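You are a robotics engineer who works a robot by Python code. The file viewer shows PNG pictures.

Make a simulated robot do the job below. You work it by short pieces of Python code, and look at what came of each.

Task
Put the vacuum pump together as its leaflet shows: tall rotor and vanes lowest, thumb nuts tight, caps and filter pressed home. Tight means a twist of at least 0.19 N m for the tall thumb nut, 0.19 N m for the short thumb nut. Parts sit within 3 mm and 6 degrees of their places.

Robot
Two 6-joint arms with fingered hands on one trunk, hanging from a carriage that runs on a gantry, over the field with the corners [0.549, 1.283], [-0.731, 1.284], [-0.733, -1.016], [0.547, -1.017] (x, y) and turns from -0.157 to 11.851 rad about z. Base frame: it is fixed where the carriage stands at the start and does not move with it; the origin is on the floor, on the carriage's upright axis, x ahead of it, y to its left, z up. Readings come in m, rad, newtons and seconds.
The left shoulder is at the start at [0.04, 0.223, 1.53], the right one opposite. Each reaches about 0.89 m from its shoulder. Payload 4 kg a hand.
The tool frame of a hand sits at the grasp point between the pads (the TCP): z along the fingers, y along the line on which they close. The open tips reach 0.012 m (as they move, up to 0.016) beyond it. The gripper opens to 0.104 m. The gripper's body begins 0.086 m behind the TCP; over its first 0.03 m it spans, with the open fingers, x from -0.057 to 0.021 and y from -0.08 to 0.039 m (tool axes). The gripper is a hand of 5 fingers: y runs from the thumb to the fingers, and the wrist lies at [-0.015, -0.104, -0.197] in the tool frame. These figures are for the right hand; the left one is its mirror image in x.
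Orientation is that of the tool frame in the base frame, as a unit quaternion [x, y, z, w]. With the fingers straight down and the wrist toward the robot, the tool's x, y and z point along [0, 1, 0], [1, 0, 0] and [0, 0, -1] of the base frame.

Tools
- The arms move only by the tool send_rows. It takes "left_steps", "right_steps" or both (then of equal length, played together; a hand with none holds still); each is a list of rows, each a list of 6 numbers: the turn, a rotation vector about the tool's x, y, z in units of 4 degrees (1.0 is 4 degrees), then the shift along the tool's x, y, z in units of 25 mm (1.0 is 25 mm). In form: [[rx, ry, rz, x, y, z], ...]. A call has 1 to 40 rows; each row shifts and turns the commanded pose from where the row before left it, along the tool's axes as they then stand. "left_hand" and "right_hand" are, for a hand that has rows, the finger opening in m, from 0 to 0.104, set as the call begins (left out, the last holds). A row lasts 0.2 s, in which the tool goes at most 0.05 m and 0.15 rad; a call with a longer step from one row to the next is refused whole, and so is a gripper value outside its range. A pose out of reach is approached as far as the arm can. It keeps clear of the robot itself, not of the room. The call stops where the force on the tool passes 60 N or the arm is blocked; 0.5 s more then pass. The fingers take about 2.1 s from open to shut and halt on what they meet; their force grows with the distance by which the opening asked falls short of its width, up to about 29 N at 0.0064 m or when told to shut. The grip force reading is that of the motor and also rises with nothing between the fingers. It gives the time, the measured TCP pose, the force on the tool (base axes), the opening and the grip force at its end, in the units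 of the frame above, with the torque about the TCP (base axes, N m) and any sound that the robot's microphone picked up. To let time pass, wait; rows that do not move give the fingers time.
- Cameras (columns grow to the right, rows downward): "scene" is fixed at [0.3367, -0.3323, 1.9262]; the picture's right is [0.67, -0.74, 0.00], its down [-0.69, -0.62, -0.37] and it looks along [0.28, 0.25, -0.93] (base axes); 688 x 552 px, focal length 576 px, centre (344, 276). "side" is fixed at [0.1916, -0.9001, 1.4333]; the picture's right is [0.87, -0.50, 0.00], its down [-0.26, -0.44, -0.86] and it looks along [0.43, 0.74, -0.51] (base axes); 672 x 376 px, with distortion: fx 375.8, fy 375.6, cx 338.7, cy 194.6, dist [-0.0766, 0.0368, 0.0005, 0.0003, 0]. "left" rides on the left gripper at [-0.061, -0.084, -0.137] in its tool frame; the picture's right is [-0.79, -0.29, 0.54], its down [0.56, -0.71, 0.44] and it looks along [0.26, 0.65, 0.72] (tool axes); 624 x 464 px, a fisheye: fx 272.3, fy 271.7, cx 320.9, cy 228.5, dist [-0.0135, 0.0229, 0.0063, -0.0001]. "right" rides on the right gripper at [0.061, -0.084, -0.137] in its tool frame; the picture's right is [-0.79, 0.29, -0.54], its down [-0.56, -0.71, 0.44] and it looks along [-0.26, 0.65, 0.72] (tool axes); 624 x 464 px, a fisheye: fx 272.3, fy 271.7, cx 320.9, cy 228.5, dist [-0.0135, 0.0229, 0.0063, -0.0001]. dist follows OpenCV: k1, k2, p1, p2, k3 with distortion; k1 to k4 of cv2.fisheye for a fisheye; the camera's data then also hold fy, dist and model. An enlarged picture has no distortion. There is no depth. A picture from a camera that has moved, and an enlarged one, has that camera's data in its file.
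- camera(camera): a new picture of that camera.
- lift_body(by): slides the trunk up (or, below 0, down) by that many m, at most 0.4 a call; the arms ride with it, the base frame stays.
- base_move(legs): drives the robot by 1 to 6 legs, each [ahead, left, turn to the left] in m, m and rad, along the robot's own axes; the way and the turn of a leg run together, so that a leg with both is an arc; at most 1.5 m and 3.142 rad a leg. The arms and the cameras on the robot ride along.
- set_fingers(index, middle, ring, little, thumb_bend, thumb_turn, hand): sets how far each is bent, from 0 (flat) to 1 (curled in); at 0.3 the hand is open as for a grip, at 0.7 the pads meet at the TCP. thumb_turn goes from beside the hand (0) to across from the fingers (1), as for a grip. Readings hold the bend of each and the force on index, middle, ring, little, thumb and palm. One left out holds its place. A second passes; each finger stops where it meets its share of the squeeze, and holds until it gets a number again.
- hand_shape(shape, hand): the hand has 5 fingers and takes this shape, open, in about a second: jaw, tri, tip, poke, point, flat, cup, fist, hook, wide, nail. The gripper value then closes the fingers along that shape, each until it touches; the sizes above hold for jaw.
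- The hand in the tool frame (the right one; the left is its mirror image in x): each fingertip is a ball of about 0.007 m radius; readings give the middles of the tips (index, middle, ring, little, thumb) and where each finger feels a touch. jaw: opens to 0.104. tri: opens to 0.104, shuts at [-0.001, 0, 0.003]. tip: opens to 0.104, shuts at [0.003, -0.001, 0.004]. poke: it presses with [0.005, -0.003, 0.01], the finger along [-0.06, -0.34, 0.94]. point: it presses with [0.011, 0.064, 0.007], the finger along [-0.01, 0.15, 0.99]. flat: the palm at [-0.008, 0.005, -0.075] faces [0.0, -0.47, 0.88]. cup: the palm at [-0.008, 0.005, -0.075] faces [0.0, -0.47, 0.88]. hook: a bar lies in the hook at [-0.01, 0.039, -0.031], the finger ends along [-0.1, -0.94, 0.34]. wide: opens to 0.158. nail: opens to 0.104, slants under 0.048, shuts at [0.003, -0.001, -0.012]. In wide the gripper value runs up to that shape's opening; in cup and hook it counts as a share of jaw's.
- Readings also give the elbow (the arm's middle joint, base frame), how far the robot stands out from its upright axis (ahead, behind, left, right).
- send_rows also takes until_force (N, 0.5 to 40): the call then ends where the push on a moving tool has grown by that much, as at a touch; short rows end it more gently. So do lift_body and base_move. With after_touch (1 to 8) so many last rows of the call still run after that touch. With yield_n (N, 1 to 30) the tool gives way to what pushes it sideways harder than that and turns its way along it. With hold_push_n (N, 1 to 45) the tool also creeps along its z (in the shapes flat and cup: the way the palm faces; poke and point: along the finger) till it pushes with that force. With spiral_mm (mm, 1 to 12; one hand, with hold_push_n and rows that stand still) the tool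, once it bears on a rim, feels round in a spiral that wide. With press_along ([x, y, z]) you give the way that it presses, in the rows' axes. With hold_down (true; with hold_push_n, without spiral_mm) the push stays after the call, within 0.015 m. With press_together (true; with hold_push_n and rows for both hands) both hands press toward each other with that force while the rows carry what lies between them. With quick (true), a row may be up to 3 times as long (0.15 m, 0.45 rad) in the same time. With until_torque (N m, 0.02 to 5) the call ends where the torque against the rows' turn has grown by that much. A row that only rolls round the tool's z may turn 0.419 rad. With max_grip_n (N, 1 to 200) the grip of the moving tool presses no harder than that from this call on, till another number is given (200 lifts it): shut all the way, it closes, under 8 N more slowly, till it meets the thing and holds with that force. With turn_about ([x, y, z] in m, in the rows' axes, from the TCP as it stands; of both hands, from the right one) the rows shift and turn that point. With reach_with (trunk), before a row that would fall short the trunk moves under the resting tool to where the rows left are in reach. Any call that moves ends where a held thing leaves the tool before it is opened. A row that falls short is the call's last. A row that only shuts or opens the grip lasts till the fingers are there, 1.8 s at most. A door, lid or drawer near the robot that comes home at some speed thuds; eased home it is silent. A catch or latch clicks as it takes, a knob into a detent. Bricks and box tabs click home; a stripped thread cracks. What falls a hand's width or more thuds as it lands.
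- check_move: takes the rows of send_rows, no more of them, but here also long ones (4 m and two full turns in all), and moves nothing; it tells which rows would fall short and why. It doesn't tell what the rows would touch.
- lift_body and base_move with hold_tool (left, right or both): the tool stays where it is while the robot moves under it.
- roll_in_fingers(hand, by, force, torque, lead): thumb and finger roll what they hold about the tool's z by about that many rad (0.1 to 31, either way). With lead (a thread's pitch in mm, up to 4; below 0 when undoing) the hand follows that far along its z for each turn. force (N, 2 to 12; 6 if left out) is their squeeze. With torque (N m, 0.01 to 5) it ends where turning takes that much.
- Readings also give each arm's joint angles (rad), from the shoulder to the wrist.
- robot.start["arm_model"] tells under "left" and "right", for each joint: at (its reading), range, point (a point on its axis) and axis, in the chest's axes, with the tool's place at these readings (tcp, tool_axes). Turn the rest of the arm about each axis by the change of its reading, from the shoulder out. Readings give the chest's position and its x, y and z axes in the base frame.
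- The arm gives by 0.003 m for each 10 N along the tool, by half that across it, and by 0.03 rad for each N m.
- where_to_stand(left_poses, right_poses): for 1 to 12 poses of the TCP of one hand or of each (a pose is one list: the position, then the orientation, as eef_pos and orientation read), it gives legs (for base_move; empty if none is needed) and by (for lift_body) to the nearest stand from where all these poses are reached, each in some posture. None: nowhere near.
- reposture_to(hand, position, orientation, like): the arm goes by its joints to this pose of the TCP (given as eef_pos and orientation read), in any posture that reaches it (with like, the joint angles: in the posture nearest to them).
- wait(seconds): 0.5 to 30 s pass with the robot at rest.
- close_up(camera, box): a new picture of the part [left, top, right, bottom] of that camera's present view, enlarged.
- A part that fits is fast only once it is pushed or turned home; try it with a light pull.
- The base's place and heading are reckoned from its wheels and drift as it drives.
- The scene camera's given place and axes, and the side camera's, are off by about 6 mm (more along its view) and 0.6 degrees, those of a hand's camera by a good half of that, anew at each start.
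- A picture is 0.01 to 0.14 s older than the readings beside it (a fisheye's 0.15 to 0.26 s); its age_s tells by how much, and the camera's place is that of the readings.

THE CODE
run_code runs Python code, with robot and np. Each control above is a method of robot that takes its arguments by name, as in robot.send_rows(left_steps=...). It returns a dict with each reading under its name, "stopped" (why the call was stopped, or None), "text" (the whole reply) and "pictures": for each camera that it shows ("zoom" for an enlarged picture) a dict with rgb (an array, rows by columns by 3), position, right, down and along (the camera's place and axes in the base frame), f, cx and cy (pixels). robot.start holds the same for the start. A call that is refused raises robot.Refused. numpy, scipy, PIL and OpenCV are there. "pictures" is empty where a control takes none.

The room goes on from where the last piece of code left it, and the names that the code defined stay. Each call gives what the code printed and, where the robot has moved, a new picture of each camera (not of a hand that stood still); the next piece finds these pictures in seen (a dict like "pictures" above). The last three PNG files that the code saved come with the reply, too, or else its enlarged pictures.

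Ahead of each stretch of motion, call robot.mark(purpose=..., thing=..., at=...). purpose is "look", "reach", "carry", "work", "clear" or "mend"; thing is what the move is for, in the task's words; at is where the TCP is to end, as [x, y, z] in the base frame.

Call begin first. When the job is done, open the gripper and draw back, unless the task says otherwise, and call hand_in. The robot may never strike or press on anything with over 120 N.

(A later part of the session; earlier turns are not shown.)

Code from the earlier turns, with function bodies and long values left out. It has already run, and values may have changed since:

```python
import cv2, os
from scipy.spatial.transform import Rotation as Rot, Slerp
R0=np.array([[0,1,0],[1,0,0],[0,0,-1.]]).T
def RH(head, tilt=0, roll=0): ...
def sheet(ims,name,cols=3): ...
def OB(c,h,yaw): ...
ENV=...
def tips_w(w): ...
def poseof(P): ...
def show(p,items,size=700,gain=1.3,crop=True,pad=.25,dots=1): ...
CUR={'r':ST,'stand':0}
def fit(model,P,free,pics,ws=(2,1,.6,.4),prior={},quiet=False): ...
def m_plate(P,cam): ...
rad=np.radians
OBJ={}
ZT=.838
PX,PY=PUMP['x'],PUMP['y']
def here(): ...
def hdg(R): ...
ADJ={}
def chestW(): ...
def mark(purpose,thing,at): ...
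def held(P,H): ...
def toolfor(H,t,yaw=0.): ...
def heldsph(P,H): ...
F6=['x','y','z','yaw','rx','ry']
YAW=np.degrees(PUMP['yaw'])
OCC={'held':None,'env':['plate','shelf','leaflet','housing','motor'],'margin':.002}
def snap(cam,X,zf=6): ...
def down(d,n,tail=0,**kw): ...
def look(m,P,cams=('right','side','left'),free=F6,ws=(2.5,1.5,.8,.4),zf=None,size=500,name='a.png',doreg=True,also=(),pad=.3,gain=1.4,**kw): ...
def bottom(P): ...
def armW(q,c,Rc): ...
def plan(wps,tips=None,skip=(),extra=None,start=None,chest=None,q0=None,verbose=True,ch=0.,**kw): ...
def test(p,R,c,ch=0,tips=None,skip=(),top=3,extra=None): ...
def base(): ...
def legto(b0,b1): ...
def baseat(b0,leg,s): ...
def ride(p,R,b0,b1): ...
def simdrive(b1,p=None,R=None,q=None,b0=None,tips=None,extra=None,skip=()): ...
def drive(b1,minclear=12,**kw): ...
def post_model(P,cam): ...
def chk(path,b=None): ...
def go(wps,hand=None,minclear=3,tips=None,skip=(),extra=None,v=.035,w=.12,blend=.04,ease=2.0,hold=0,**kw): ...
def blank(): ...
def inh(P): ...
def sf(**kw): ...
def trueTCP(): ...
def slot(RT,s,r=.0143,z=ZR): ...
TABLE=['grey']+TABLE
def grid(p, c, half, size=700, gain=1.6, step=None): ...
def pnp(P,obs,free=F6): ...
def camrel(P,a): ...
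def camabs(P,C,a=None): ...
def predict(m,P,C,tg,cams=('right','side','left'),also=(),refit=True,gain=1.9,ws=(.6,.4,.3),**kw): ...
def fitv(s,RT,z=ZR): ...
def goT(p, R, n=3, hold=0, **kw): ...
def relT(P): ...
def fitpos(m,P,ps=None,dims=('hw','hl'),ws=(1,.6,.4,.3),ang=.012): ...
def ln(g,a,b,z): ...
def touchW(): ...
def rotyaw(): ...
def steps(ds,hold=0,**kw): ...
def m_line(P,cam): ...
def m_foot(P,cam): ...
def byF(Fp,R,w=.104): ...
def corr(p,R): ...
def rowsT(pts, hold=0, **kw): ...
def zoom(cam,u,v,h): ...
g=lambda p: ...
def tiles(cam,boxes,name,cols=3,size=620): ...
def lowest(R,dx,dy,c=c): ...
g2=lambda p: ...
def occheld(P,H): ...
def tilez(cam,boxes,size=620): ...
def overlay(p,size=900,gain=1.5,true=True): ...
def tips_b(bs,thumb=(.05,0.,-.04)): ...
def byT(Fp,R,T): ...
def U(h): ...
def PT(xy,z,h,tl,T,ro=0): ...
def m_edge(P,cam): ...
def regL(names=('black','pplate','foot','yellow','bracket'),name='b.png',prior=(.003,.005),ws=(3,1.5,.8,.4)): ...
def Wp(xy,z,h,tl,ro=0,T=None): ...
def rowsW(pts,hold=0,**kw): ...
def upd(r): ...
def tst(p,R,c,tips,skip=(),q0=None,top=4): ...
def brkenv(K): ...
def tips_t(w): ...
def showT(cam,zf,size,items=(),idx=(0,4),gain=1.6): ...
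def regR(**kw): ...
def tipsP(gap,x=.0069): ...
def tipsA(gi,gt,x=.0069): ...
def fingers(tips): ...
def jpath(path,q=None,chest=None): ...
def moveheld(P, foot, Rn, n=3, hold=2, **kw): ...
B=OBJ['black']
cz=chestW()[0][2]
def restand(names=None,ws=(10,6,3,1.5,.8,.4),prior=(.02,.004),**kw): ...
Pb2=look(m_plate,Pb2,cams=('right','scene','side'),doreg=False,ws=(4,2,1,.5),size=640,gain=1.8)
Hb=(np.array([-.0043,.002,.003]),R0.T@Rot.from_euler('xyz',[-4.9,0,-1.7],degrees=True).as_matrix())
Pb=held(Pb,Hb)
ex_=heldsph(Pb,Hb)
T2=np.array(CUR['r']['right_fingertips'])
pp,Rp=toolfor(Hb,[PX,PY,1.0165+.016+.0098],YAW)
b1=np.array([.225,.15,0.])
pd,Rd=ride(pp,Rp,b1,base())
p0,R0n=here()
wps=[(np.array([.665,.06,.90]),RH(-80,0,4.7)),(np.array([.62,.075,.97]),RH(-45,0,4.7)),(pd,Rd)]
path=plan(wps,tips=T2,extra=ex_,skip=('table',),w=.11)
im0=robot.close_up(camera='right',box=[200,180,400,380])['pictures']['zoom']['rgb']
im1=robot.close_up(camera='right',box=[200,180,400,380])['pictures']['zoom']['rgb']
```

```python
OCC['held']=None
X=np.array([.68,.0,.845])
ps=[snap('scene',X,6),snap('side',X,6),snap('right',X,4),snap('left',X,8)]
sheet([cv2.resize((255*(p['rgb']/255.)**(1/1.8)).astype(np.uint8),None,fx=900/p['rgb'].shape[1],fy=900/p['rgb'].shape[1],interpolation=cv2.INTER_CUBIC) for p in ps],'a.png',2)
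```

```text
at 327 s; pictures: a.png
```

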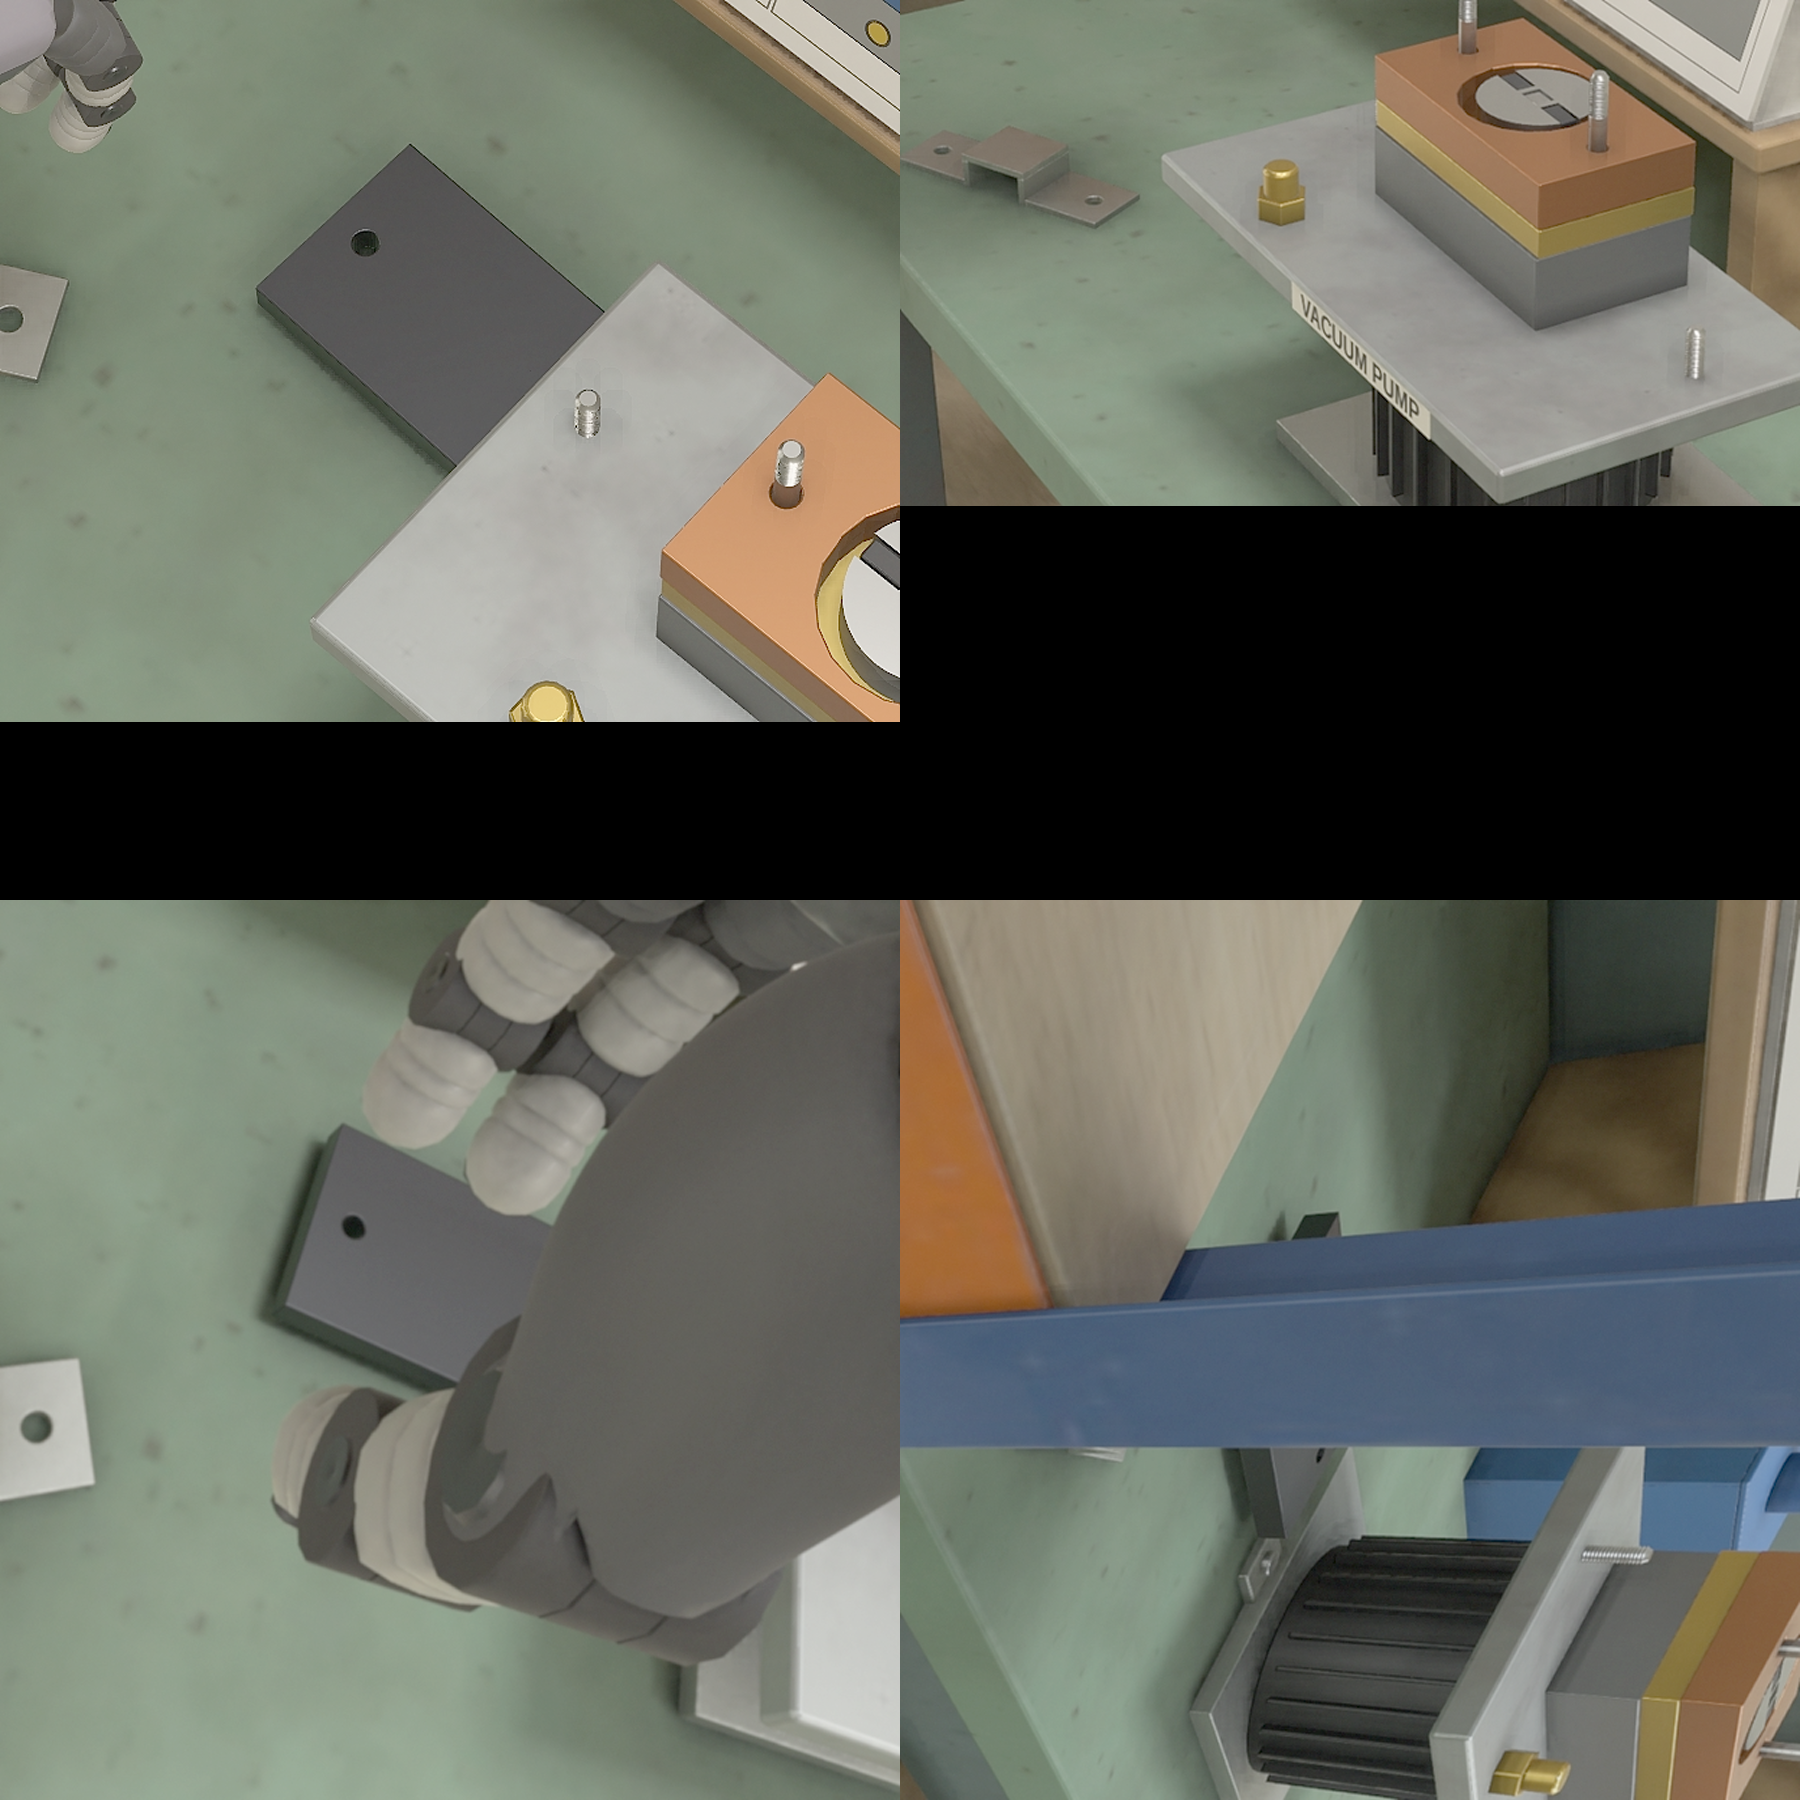

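```python
restand(['bracket','yellow','pplate'],prior=(.004,.003),ws=(3,1.5,.8,.4)) if False else None
regL(('bracket','yellow','pplate','foot'),prior=(.003,.003))
Pu=dict(B,x=.678,y=-.018,z=.855,yaw=rad(1),rx=0,ry=0,parts='tvb')
sheet([show(p,[(m_plate,Pu)],600,gain=1.8,pad=.2) for p in (ps[0],snap('right',X,4),ps[3])],'a.png')
```

```text
['bracket', 'pplate', 'foot']
right reg [ 0.82 -2.75  1.45] [ 0.5  -0.05 -0.17] [(438, 0.81), (47, 0.74), (96, 0.98)]
true-here [ 0.6 -2.2  0.9] [-0.18 -0.02  0.5 ]
at 327 s; pictures: b.png, a.png
```

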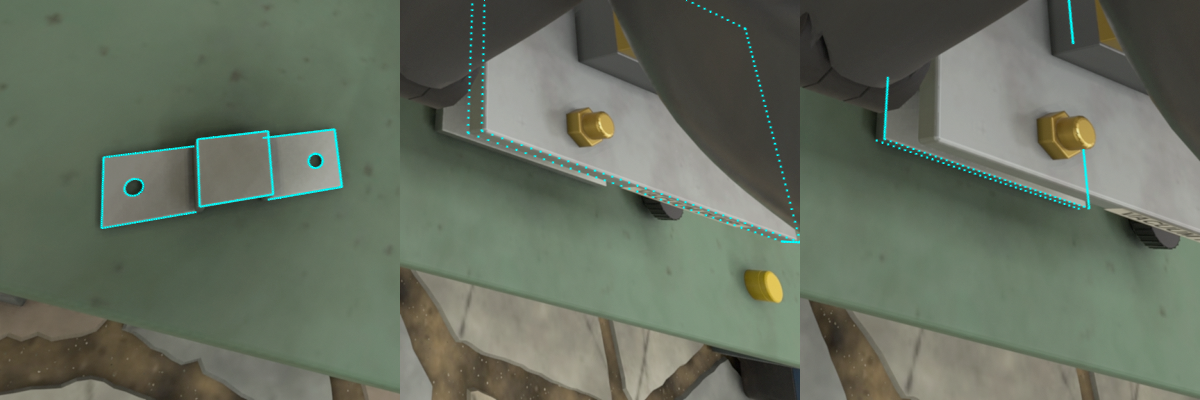

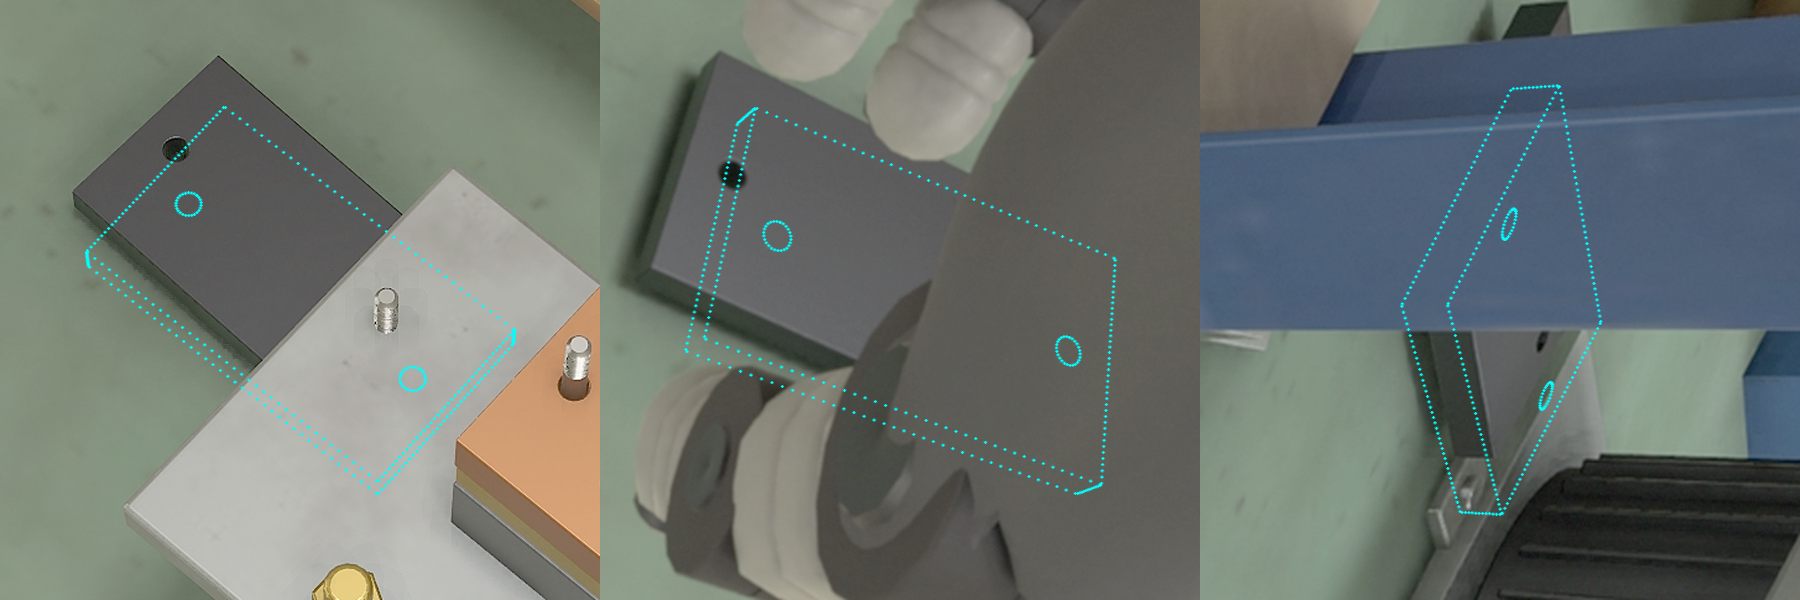

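```python
pR=snap('right',X,4);pS=snap('scene',X,6)
Pu=dict(B,x=.684,y=-.006,z=.855,yaw=rad(-4.5),rx=0,ry=0,parts='tvb')
Pu=fit(m_plate,Pu,['x','y','yaw'],[pS,pR],ws=(6,4,2))
Pu=fit(m_plate,Pu,F6,[pS,pR],ws=(2,1.2,.7,.4))
t,R=poseof(Pu)
for sx in(-1,1):
    for sy in(-1,1): print(sx,sy,np.round(t+R@[sx*Pu['hw'],sy*Pu['hl'],-Pu['h']],4))
sheet([show(p,[(m_plate,Pu)],620,gain=1.9,pad=.12,dots=.6) for p in (pS,pR,snap('left',X,8))],'a.png')
```

```text
{'x': 685.68, 'y': -4.13, 'yaw': -2.31} [('scene', 161, 0.83), ('right', 133, 0.96)]
{'x': 686.02, 'y': -4.15, 'z': 854.24, 'yaw': -2.23, 'rx': 0.38, 'ry': -0.15} [('scene', 157, 0.83), ('right', 134, 0.95)]
-1 -1 [ 0.6552 -0.0549  0.844 ]
-1 1 [0.6593 0.049  0.8447]
1 -1 [ 0.7128 -0.0572  0.8441]
1 1 [0.7169 0.0468 0.8448]
at 327 s; pictures: a.png
```

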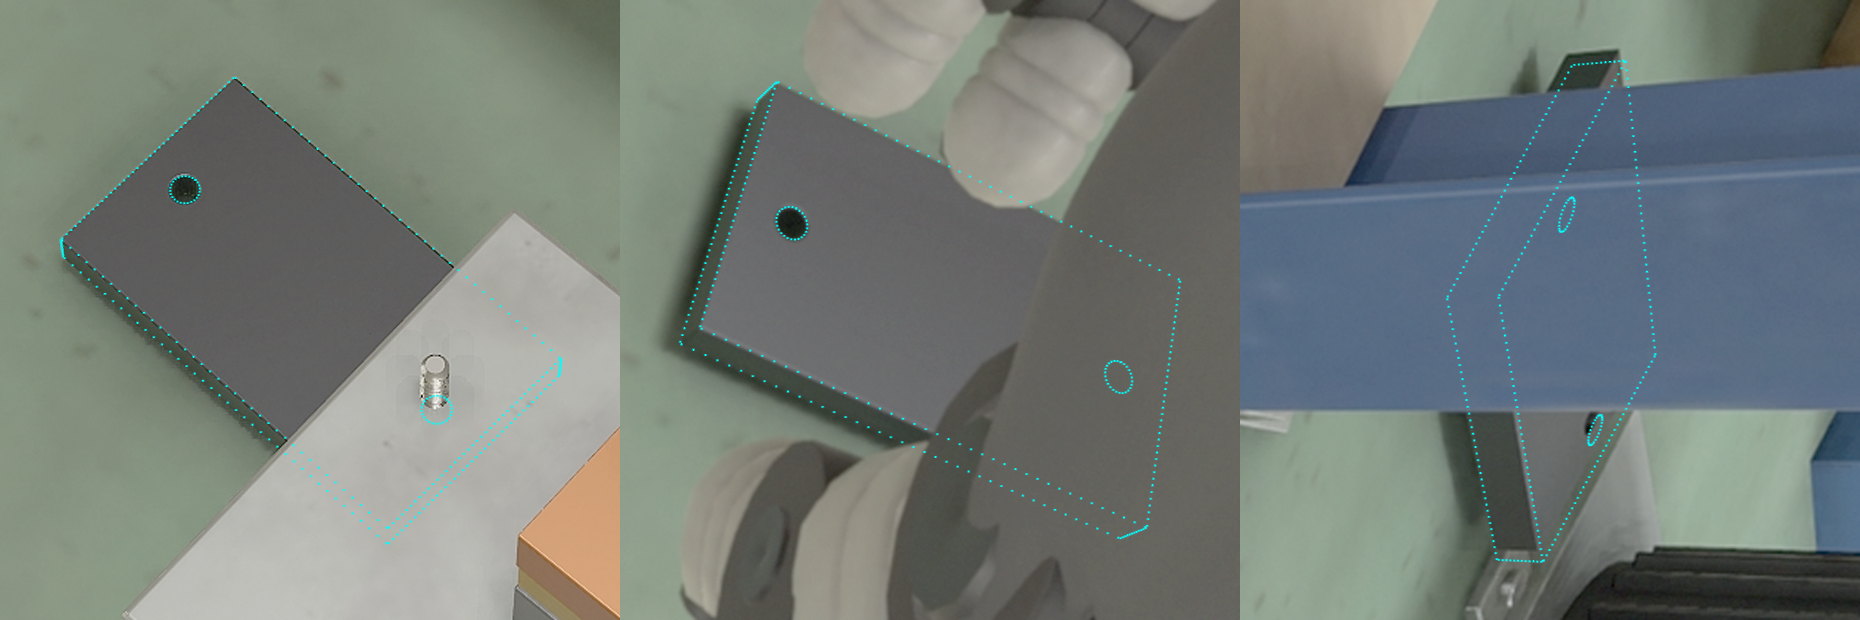

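```python
PINW=np.array([.009,.0,.004])
def tipsF(g=0.):
    T=tips_w(.09);T[0]=[.009,.034+g,.0045];T[4]=[.009,-.034-g,.0032];return T
t,R=poseof(Pu);Pc=t+R@[0,-.012,-Pu['h']/2];print(Pc)
c,Rc=chestW();q0=np.array(CUR['r']['right_joint angles'])
for ro in(-40,-46,-52,-58):
    Rr=RH(-2.2,0,ro);print(ro,tst(Pc-Rr@PINW,Rr,c,tipsF(.008),q0=q0,top=4))
for y in(.06,.09,.12,.15):
  for ro in(45,55):
    Rr=RH(-2.2,0,ro);print(y,ro,tst(np.array([.678,y,ZT+.063])-Rr@PINW,Rr,c,tipsF(),q0=q0,top=4))
for y in(.14,.17,.2):
    Rr=RH(-2.2,0,2);print(y,tst(np.array([.678,y,ZT+.011])-Rr@PINW,Rr,c,tipsF(),q0=q0,top=4))
```

```text
[ 0.6856 -0.0161  0.8492]
-40 (np.float64(0.0), array([ 0.21,  0.08,  1.06, -0.82, -0.71,  0.3 ]), [(3.9, 'table', 'i'), (18.2, 'shelf', 'r'), (22.7, 'plate', 'l'), (28.9, 'leaflet', 'l')])
-46 (np.float64(0.0), array([ 0.22,  0.07,  0.98, -1.02, -0.71,  0.41]), [(3.9, 'table', 'i'), (18.3, 'shelf', 'l'), (26.5, 'plate', 'l'), (28.4, 'leaflet', 'l')])
-52 (np.float64(0.0), array([ 0.23,  0.05,  0.9 , -1.21, -0.72,  0.53]), [(3.9, 'table', 'i'), (17.7, 'shelf', 'l'), (28.1, 'bracket', 'cam'), (28.1, 'leaflet', 'l')])
-58 (np.float64(0.0), array([ 0.25,  0.05,  0.81, -1.4 , -0.76,  0.64]), [(4.0, 'table', 'i'), (12.0, 'bracket', 'cam'), (17.4, 'shelf', 'l'), (28.1, 'leaflet', 'l')])
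0.06 45 (np.float64(0.0), array([ 0.23,  0.51,  1.18,  1.41, -0.96, -0.22]), [(-13.2, 'plate', 'palm'), (-2.0, 'sL', 'palm'), (6.7, 'inlet', 'wrist'), (8.7, 'stack', 'wrist')])
0.06 55 (np.float64(0.0), array([ 0.32,  0.52,  0.94,  1.66, -1.04, -0.4 ]), [(-23.1, 'plate', 'palm'), (-22.3, 'inlet', 'wrist'), (-4.1, 'sL', 'palm'), (-2.4, 'stack', 'wrist')])
0.09 45 (np.float64(0.0), array([ 0.19,  0.46,  1.27,  1.32, -0.94, -0.15]), [(11.9, 'plate', 'palm'), (20.3, 'shelf', 'm'), (22.7, 'inlet', 'arm'), (24.4, 'sL', 'flange')])
0.09 55 (np.float64(0.0), array([ 0.26,  0.48,  1.07,  1.6 , -0.99, -0.31]), [(-7.4, 'inlet', 'arm'), (-7.3, 'plate', 'wrist'), (11.4, 'sL', 'flange'), (16.8, 'table', 'l')])
0.12 45 (np.float64(0.0), array([ 0.16,  0.4 ,  1.34,  1.23, -0.93, -0.08]), [(20.3, 'shelf', 'm'), (26.7, 'table', 'l'), (28.0, 'plate', 'wrist'), (31.1, 'leaflet', 'm')])
0.12 55 (np.float64(0.0), array([ 0.22,  0.44,  1.17,  1.52, -0.96, -0.24]), [(-1.0, 'plate', 'wrist'), (8.4, 'inlet', 'arm'), (16.8, 'table', 'l'), (23.0, 'shelf', 'm')])
0.15 45 (np.float64(0.0), array([ 0.14,  0.34,  1.4 ,  1.14, -0.92, -0.03]), [(20.3, 'shelf', 'm'), (26.7, 'table', 'l'), (31.1, 'leaflet', 'm'), (39.6, 'plate', 'arm')])
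0.15 55 (np.float64(0.0), array([ 0.19,  0.38,  1.25,  1.44, -0.93, -0.17]), [(5.4, 'plate', 'arm'), (16.8, 'table', 'l'), (23.0, 'shelf', 'm'), (31.8, 'inlet', 'arm')])
0.14 (np.float64(0.0), array([ 0.14,  0.01,  1.41,  0.02, -0.9 ,  0.05]), [(3.3, 'table', 'm'), (21.5, 'bracket', 't'), (32.2, 'shelf', 'm'), (46.1, 'leaflet', 'm')])
0.17 (np.float64(0.0), array([ 0.14, -0.06,  1.41, -0.06, -0.9 ,  0.07]), [(3.3, 'table', 'm'), (32.2, 'shelf', 'm'), (34.0, 'bracket', 't'), (46.1, 'leaflet', 'm')])
0.2 (np.float64(0.0), array([ 0.14, -0.13,  1.4 , -0.14, -0.89,  0.08]), [(3.3, 'table', 'm'), (32.2, 'shelf', 'm'), (46.1, 'leaflet', 'm'), (51.6, 'bracket', 't')])
at 327 s; pictures: none, as the robot has not moved
```

```python
OBJ['black']=dict(Pu)
ENV['black']=OB([Pu['x'],Pu['y'],Pu['z']-Pu['h']/2],[Pu['hw'],Pu['hl'],Pu['h']/2],np.degrees(Pu['yaw']))
Rs0=RH(-2.2,0,-54);ps0=Pc-Rs0@PINW;pre=ps0+[0,.006,.02]
wps=[(np.array([.66,.035,.93]),RH(-3,0,-36)),(pre,Rs0)]
mark('mend','black cover plate',pre)
go(wps,hand=.085,tips=tips_w(.09),minclear=8,hold=1)
sf(index=.42,thumb_bend=.43,thumb_turn=.93,middle=.34,ring=.34,little=.34)
regL(('black','foot','pplate','bracket'),prior=(.003,.003),ws=(4,2,1,.5))
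pt,Rt=trueTCP();print(np.round((pt-pre)*1000,1),hdg(Rt))
```

```text
11 rows ikerr 0.0000 margins [1.1  0.37 0.34 1.65 0.54 2.54] |j6|>0.77 qend [ 0.21  0.03  0.98 -1.21 -0.77  0.46] 
   [(12.7, 'shelf', 'r', 0.97), (19.4, 'black', 'i', 0.97), (21.4, 'leaflet', 'r', 0.97), (23.7, 'table', 'i', 0.97), (27.1, 'plate', 'l', 0.9), (43.1, 'bracket', 'cam', 0.97)]
t 329.8 stop:None W [ 0.6861 -0.0122  0.8794] [ -2.56   0.13 -54.18] F [1.2, 0.7, -0.4] M [0.02, -0.01, -0.03] w 0.0845 ff [0.0, 0.0, 0.0, 0.0, 0.1, 0.0]
  > right joints allow a turn about the tool's z of: [0.873, -1.745]
  > stops so far: 2
  miss mm [0.56 0.   0.52] deg [-0.18 -0.13 -0.36]
t 330.6 stop:None W [ 0.6861 -0.0121  0.8794] [ -2.34   0.02 -54.  ] F [0.0, 0.1, -0.4] M [-0.01, -0.02, 0.0] w 0.0726 ff [0.1, 0.0, 0.0, 0.1, 0.0, 0.1]
  > stops so far: 2
  tips [[0.0088, 0.0432, 0.0043], [-0.01, 0.0536, 0.0036], [-0.031, 0.0541, -0.0001], [-0.0543, 0.051, -0.0173], [0.0093, -0.0445, 0.0032]] [0.42, 0.34, 0.34, 0.34, 0.43, 0.92] None
['black', 'foot', 'pplate', 'bracket']
right reg [ 0.12 -0.16  0.55] [ 0.4   0.06 -0.28] [(283, 0.89), (119, 0.6), (66, 0.85), (138, 0.99)]
true-here [ 0.2 -1.4 -1.6] [-0.28 -0.08  0.4 ]
[ 0.7 -1.3 -1. ] [ -2.621   -0.0626 -53.5981]
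at 331 s; pictures: scene, right, side, b.png
```

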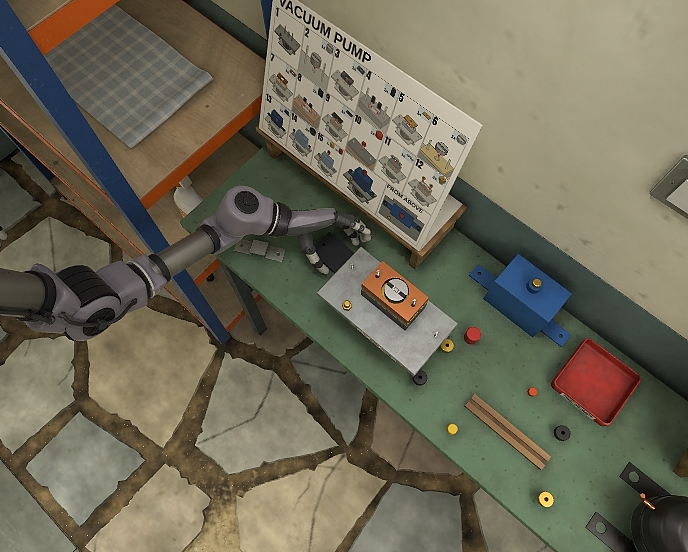

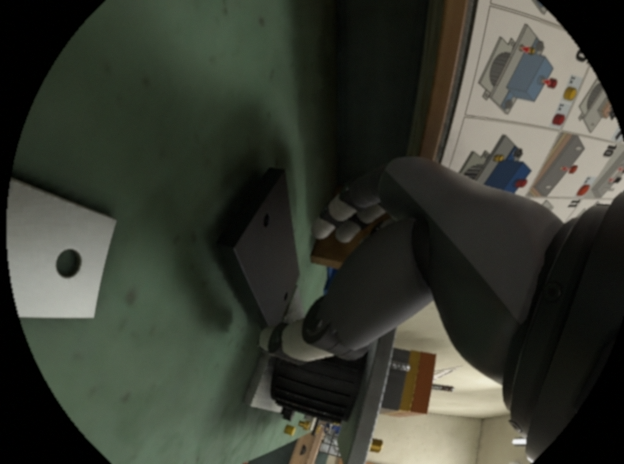

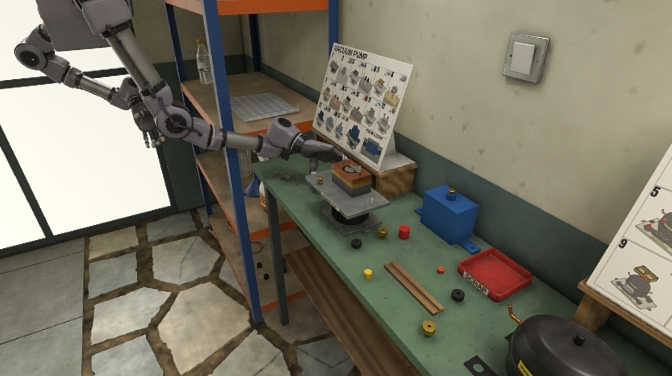

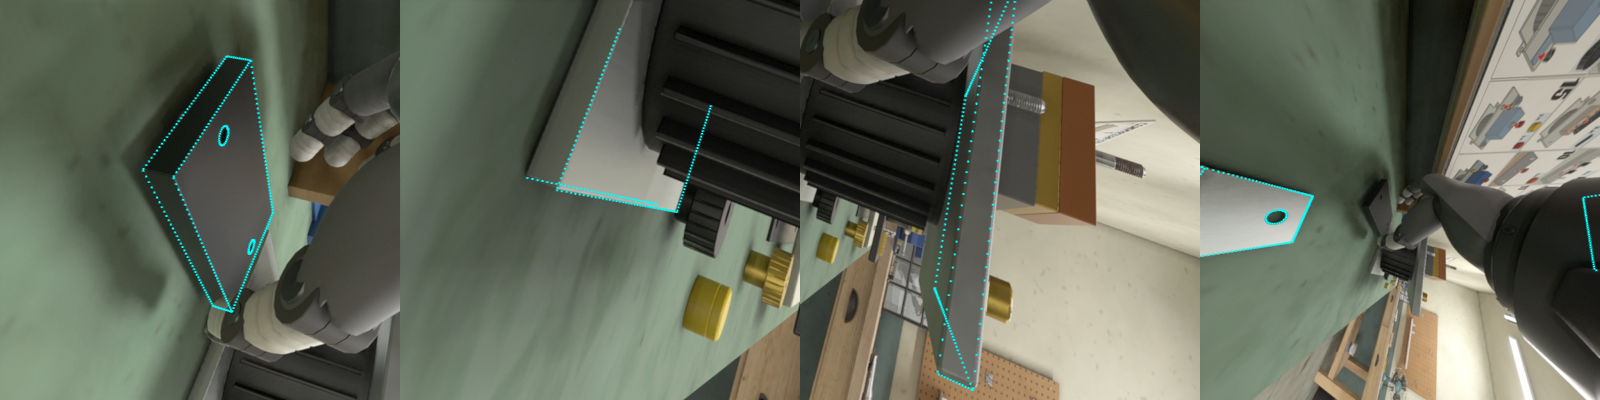

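```python
PINW=np.array([.009,-.0005,.004]);Rs0=RH(-1.2,.75,-54);ps0=Pc-Rs0@PINW
mark('mend','black cover plate',ps0)
goT(ps0,Rs0,n=3,hold=2,until_force=5)
regL(('black','foot','pplate'),prior=(.003,.003),ws=(2,1,.5))
pt,Rt=trueTCP();print(np.round((pt-ps0)*1000,1),hdg(Rt));print(np.array(CUR['r']['right_fingertips'])[[0,4]]@Rt.T+pt)
sheet([showT('right',2.2,800,[(m_plate,Pu)],gain=2.2),showT('scene',6,800,[(m_plate,Pu)])],'a.png')
```

```text
t 331.9 stop:None W [ 0.6845 -0.0177  0.8611] [ -0.92   1.03 -54.64] F [1.1, 0.3, 0.4] M [-0.02, -0.03, 0.0] w 0.0726 ff [0.1, 0.0, 0.0, 0.0, 0.1, 0.0]
  > right joints allow a turn about the tool's z of: [0.698, -1.745]
  > stops so far: 2
['black', 'foot', 'pplate']
right reg [-0.45 -0.18 -0.54] [ 0.31  0.17 -0.15] [(260, 0.86), (123, 0.84), (65, 0.85)]
true-here [ 0.5  0.5 -2.2] [-0.15 -0.18  0.31]
[-0.9  1.   0. ] [ -1.069    0.8532 -54.3354]
[[ 0.7284 -0.0163  0.8499]
 [ 0.6407 -0.0135  0.8488]]
at 332 s; pictures: scene, right, side, b.png, a.png
```

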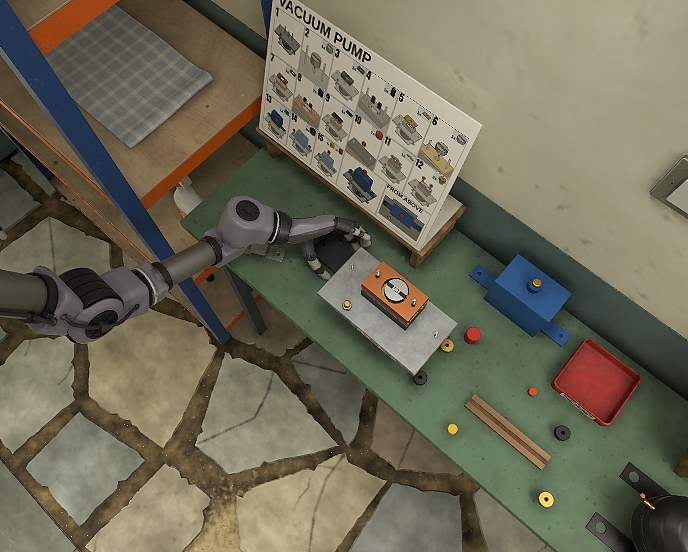

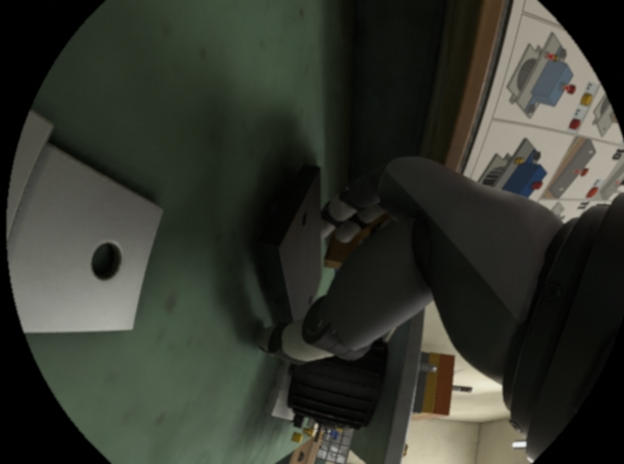

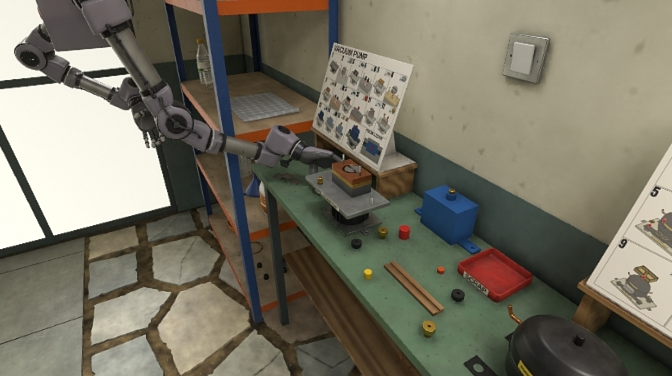

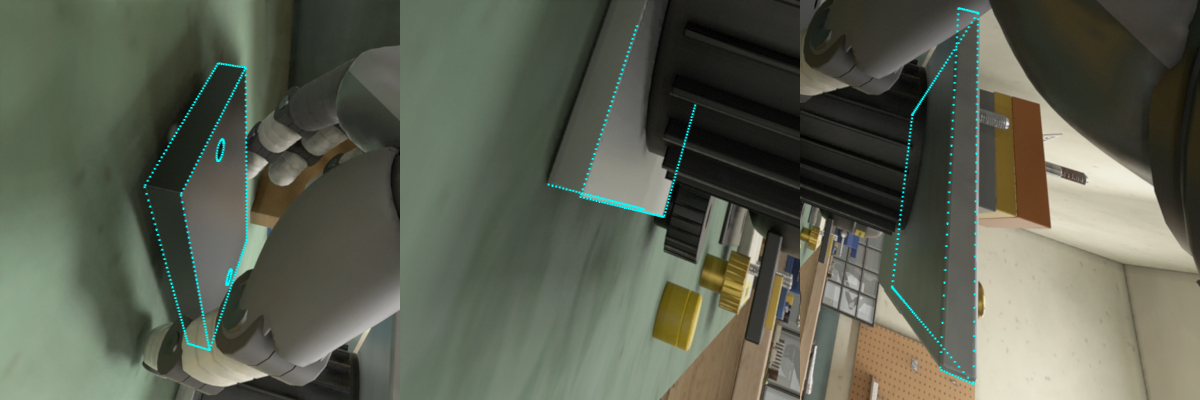

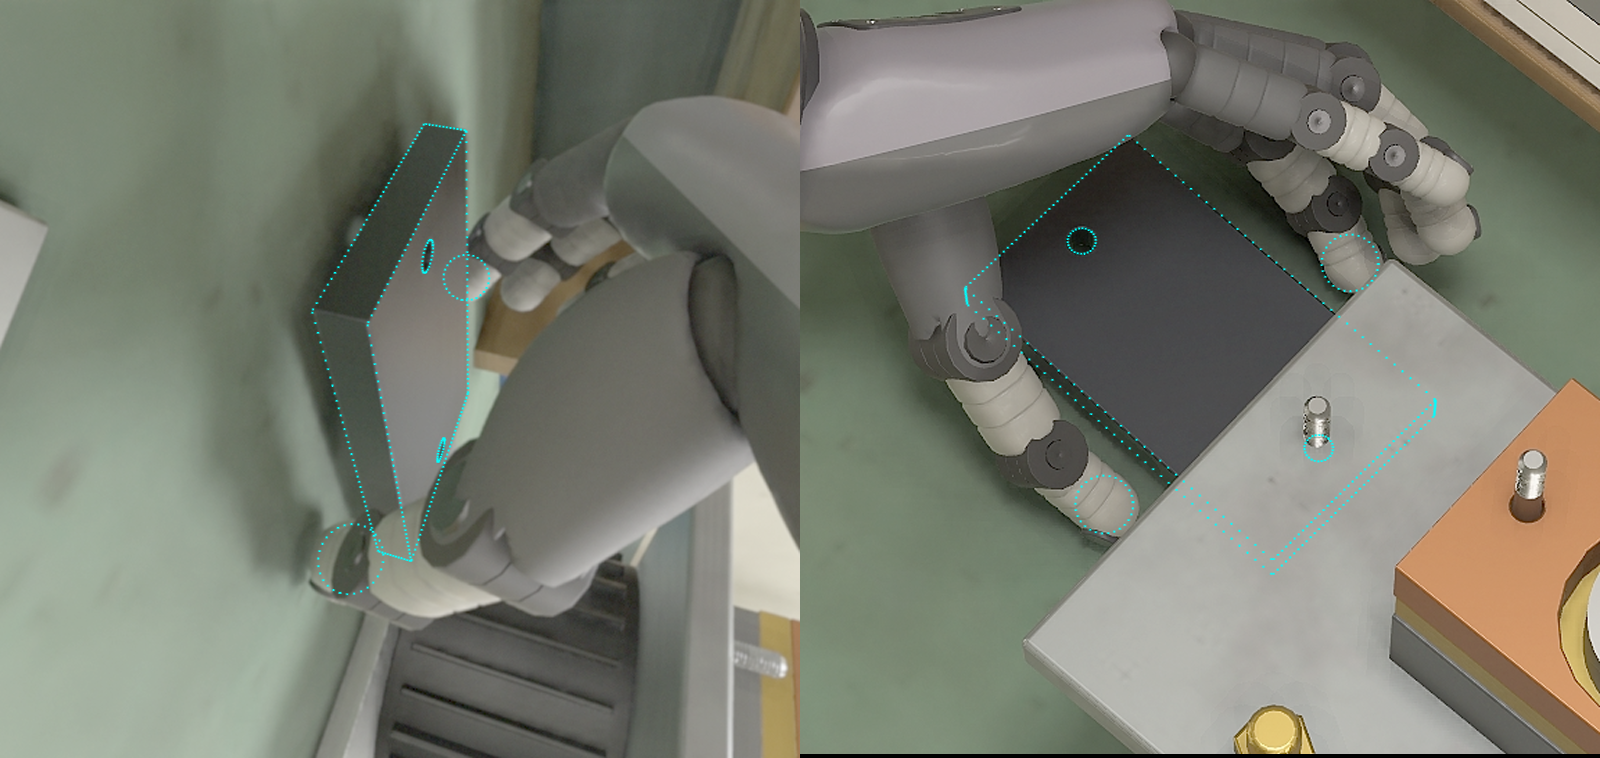

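```python
mark('mend','black cover plate',ps0)
r=sf(index=.60,thumb_bend=.61)
ENV.pop('black')
regL(('foot','pplate','bracket'),prior=(.002,.002),ws=(2,1,.5),name=None)
Pq=look(m_plate,Pu,cams=('right','scene'),doreg=False,ws=(2,1,.5),size=700,gain=2.,zf={'right':2.2})
pt,Rt=trueTCP();t,R=poseof(Pq)
def pinchrel(P):
    pt,Rt=trueTCP();t,R=poseof(P);T=np.array(CUR['r']['right_fingertips'])[[0,4]]@Rt.T+pt
    print('tips in plate frame (mm, z from mid-thickness)',np.round(((T-t)@R+[0,0,P['h']/2])*1000,1).tolist())
pinchrel(Pq);Hq=relT(Pq);Cq=camrel(Pq,ADJ['right'])
```

```text
t 333.1 stop:None W [ 0.6845 -0.0176  0.8602] [ -0.81   0.88 -54.72] F [-1.4, -0.5, 0.6] M [0.01, 0.05, 0.03] w 0.052 ff [13.3, 0.1, 0.1, 0.1, 14.7, 0.0]
  > stops so far: 2
  tips [[0.0091, 0.0429, 0.0047], [-0.01, 0.0536, 0.0036], [-0.031, 0.0541, -0.0001], [-0.0543, 0.051, -0.0173], [0.0082, -0.0235, 0.005]] [0.41, 0.34, 0.34, 0.34, 0.65, 0.95] [[0.0089, 0.039, 0.0052], None, None, None, [0.0078, -0.0189, 0.0052]]
['foot', 'pplate', 'bracket']
right reg [ 0.22  0.16 -3.34] [-0.58  0.73 -0.16] [(40, 0.88), (63, 0.56), (247, 0.81)]
true-here [ 0.8 -0.1 -2.3] [-0.16 -0.72 -0.59]
{'x': 687.17, 'y': -5.24, 'z': 853.64, 'yaw': -0.81, 'rx': 0.51, 'ry': -0.72} [('right', 134, 0.54), ('scene', 39, 0.87)]
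tips in plate frame (mm, z from mid-thickness) [[41.1, -11.3, -1.3], [-25.3, -11.9, -0.1]]
at 333 s; pictures: scene, right, side, a.png
```

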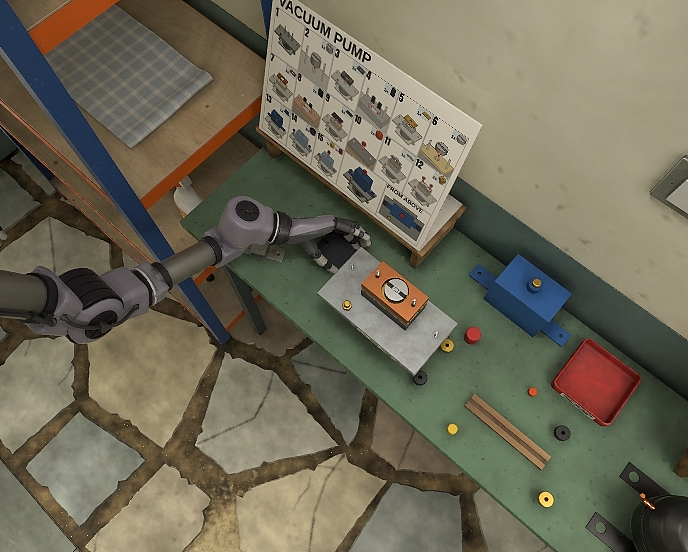

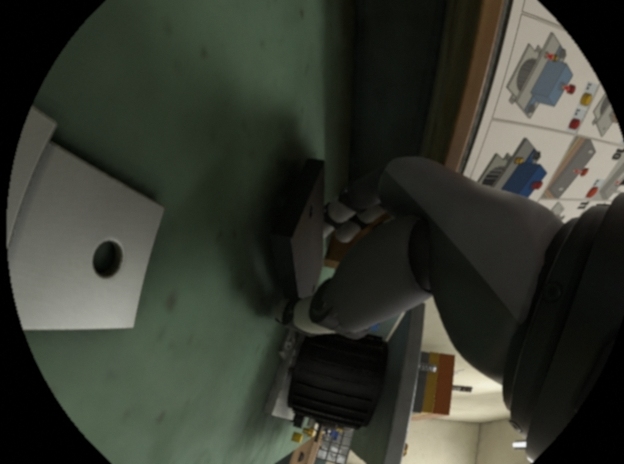

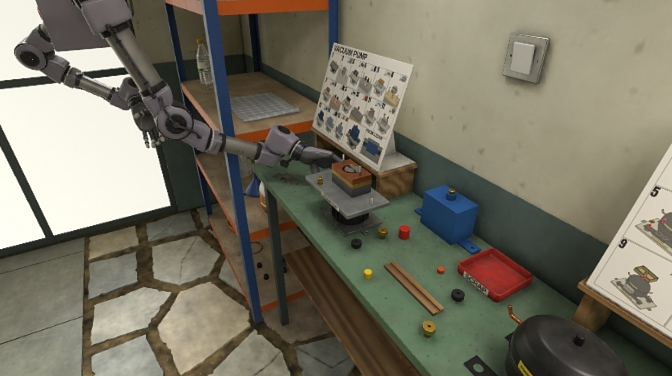

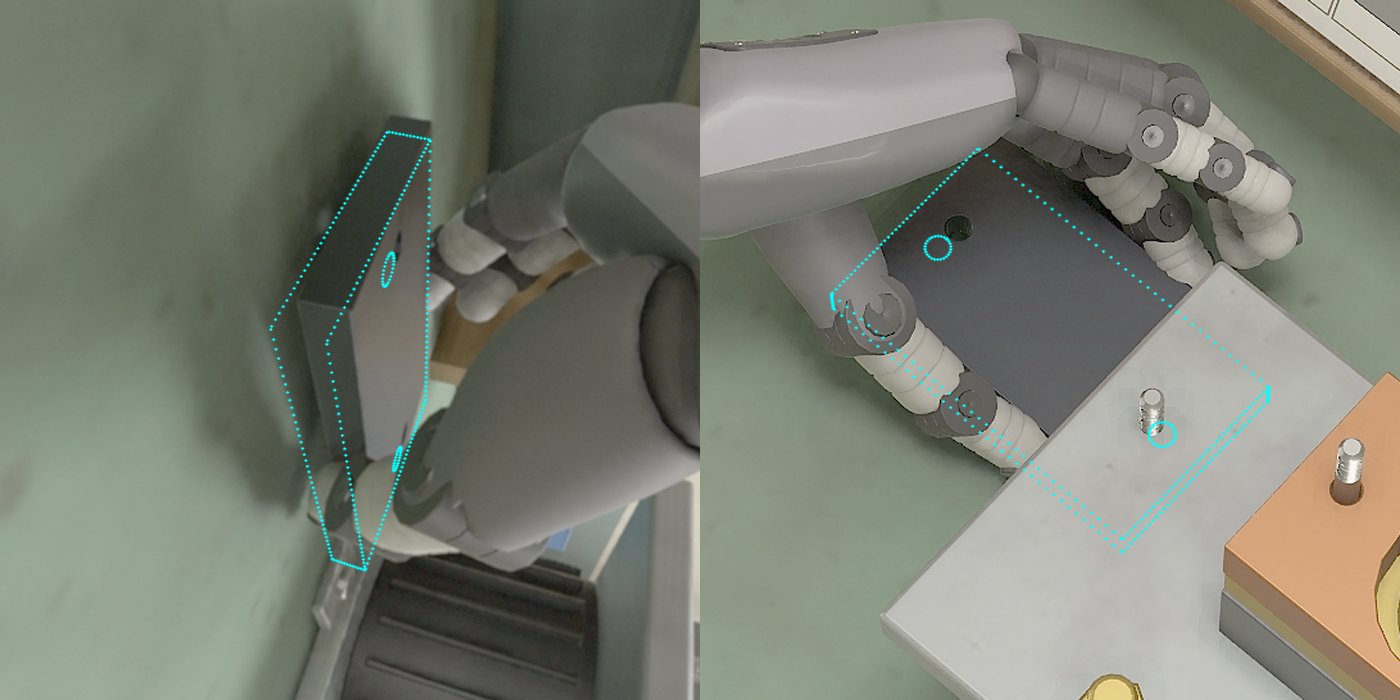

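```python
mark('mend','black cover plate',here()[0]+[.007,0,0])
r=sf(thumb_bend=.52)
regL(('foot','pplate','bracket'),prior=(.002,.002),ws=(2,1,.5),name=None)
Pq=dict(Pu,x=Pu['x']+.0085,y=Pu['y']-.001)
Pq=look(m_plate,Pq,cams=('right','scene'),doreg=False,ws=(3,2,1,.5),size=700,gain=2.,zf={'right':2.2})
pinchrel(Pq)
```

```text
t 334.0 stop:None W [ 0.686  -0.0182  0.8598] [ -0.92   1.03 -54.64] F [1.1, -0.1, 0.9] M [-0.01, 0.01, 0.0] w 0.0764 ff [0.4, 0.0, 0.1, 0.0, 0.0, 0.1]
  > stops so far: 2
  tips [[0.0099, 0.0444, 0.005], [-0.01, 0.0536, 0.0036], [-0.031, 0.0541, -0.0001], [-0.0543, 0.051, -0.0173], [0.0084, -0.0473, 0.0016]] [0.41, 0.34, 0.34, 0.34, 0.42, 0.93] [[0.0098, 0.0371, 0.0042], None, None, None, None]
['foot', 'pplate', 'bracket']
right reg [ 1.86  1.84 -0.76] [ 0.11 -0.09 -0.56] [(91, 0.78), (66, 0.82), (246, 0.85)]
true-here [ 0.5  0.7 -0.6] [-0.56  0.09  0.12]
{'x': 694.73, 'y': -5.08, 'z': 854.54, 'yaw': -2.44, 'rx': 0.01, 'ry': -0.44} [('right', 284, 0.71), ('scene', 123, 0.72)]
tips in plate frame (mm, z from mid-thickness) [[36.8, -10.3, -0.8], [-55.0, -9.9, 1.3]]
at 334 s; pictures: scene, right, side, a.png
```

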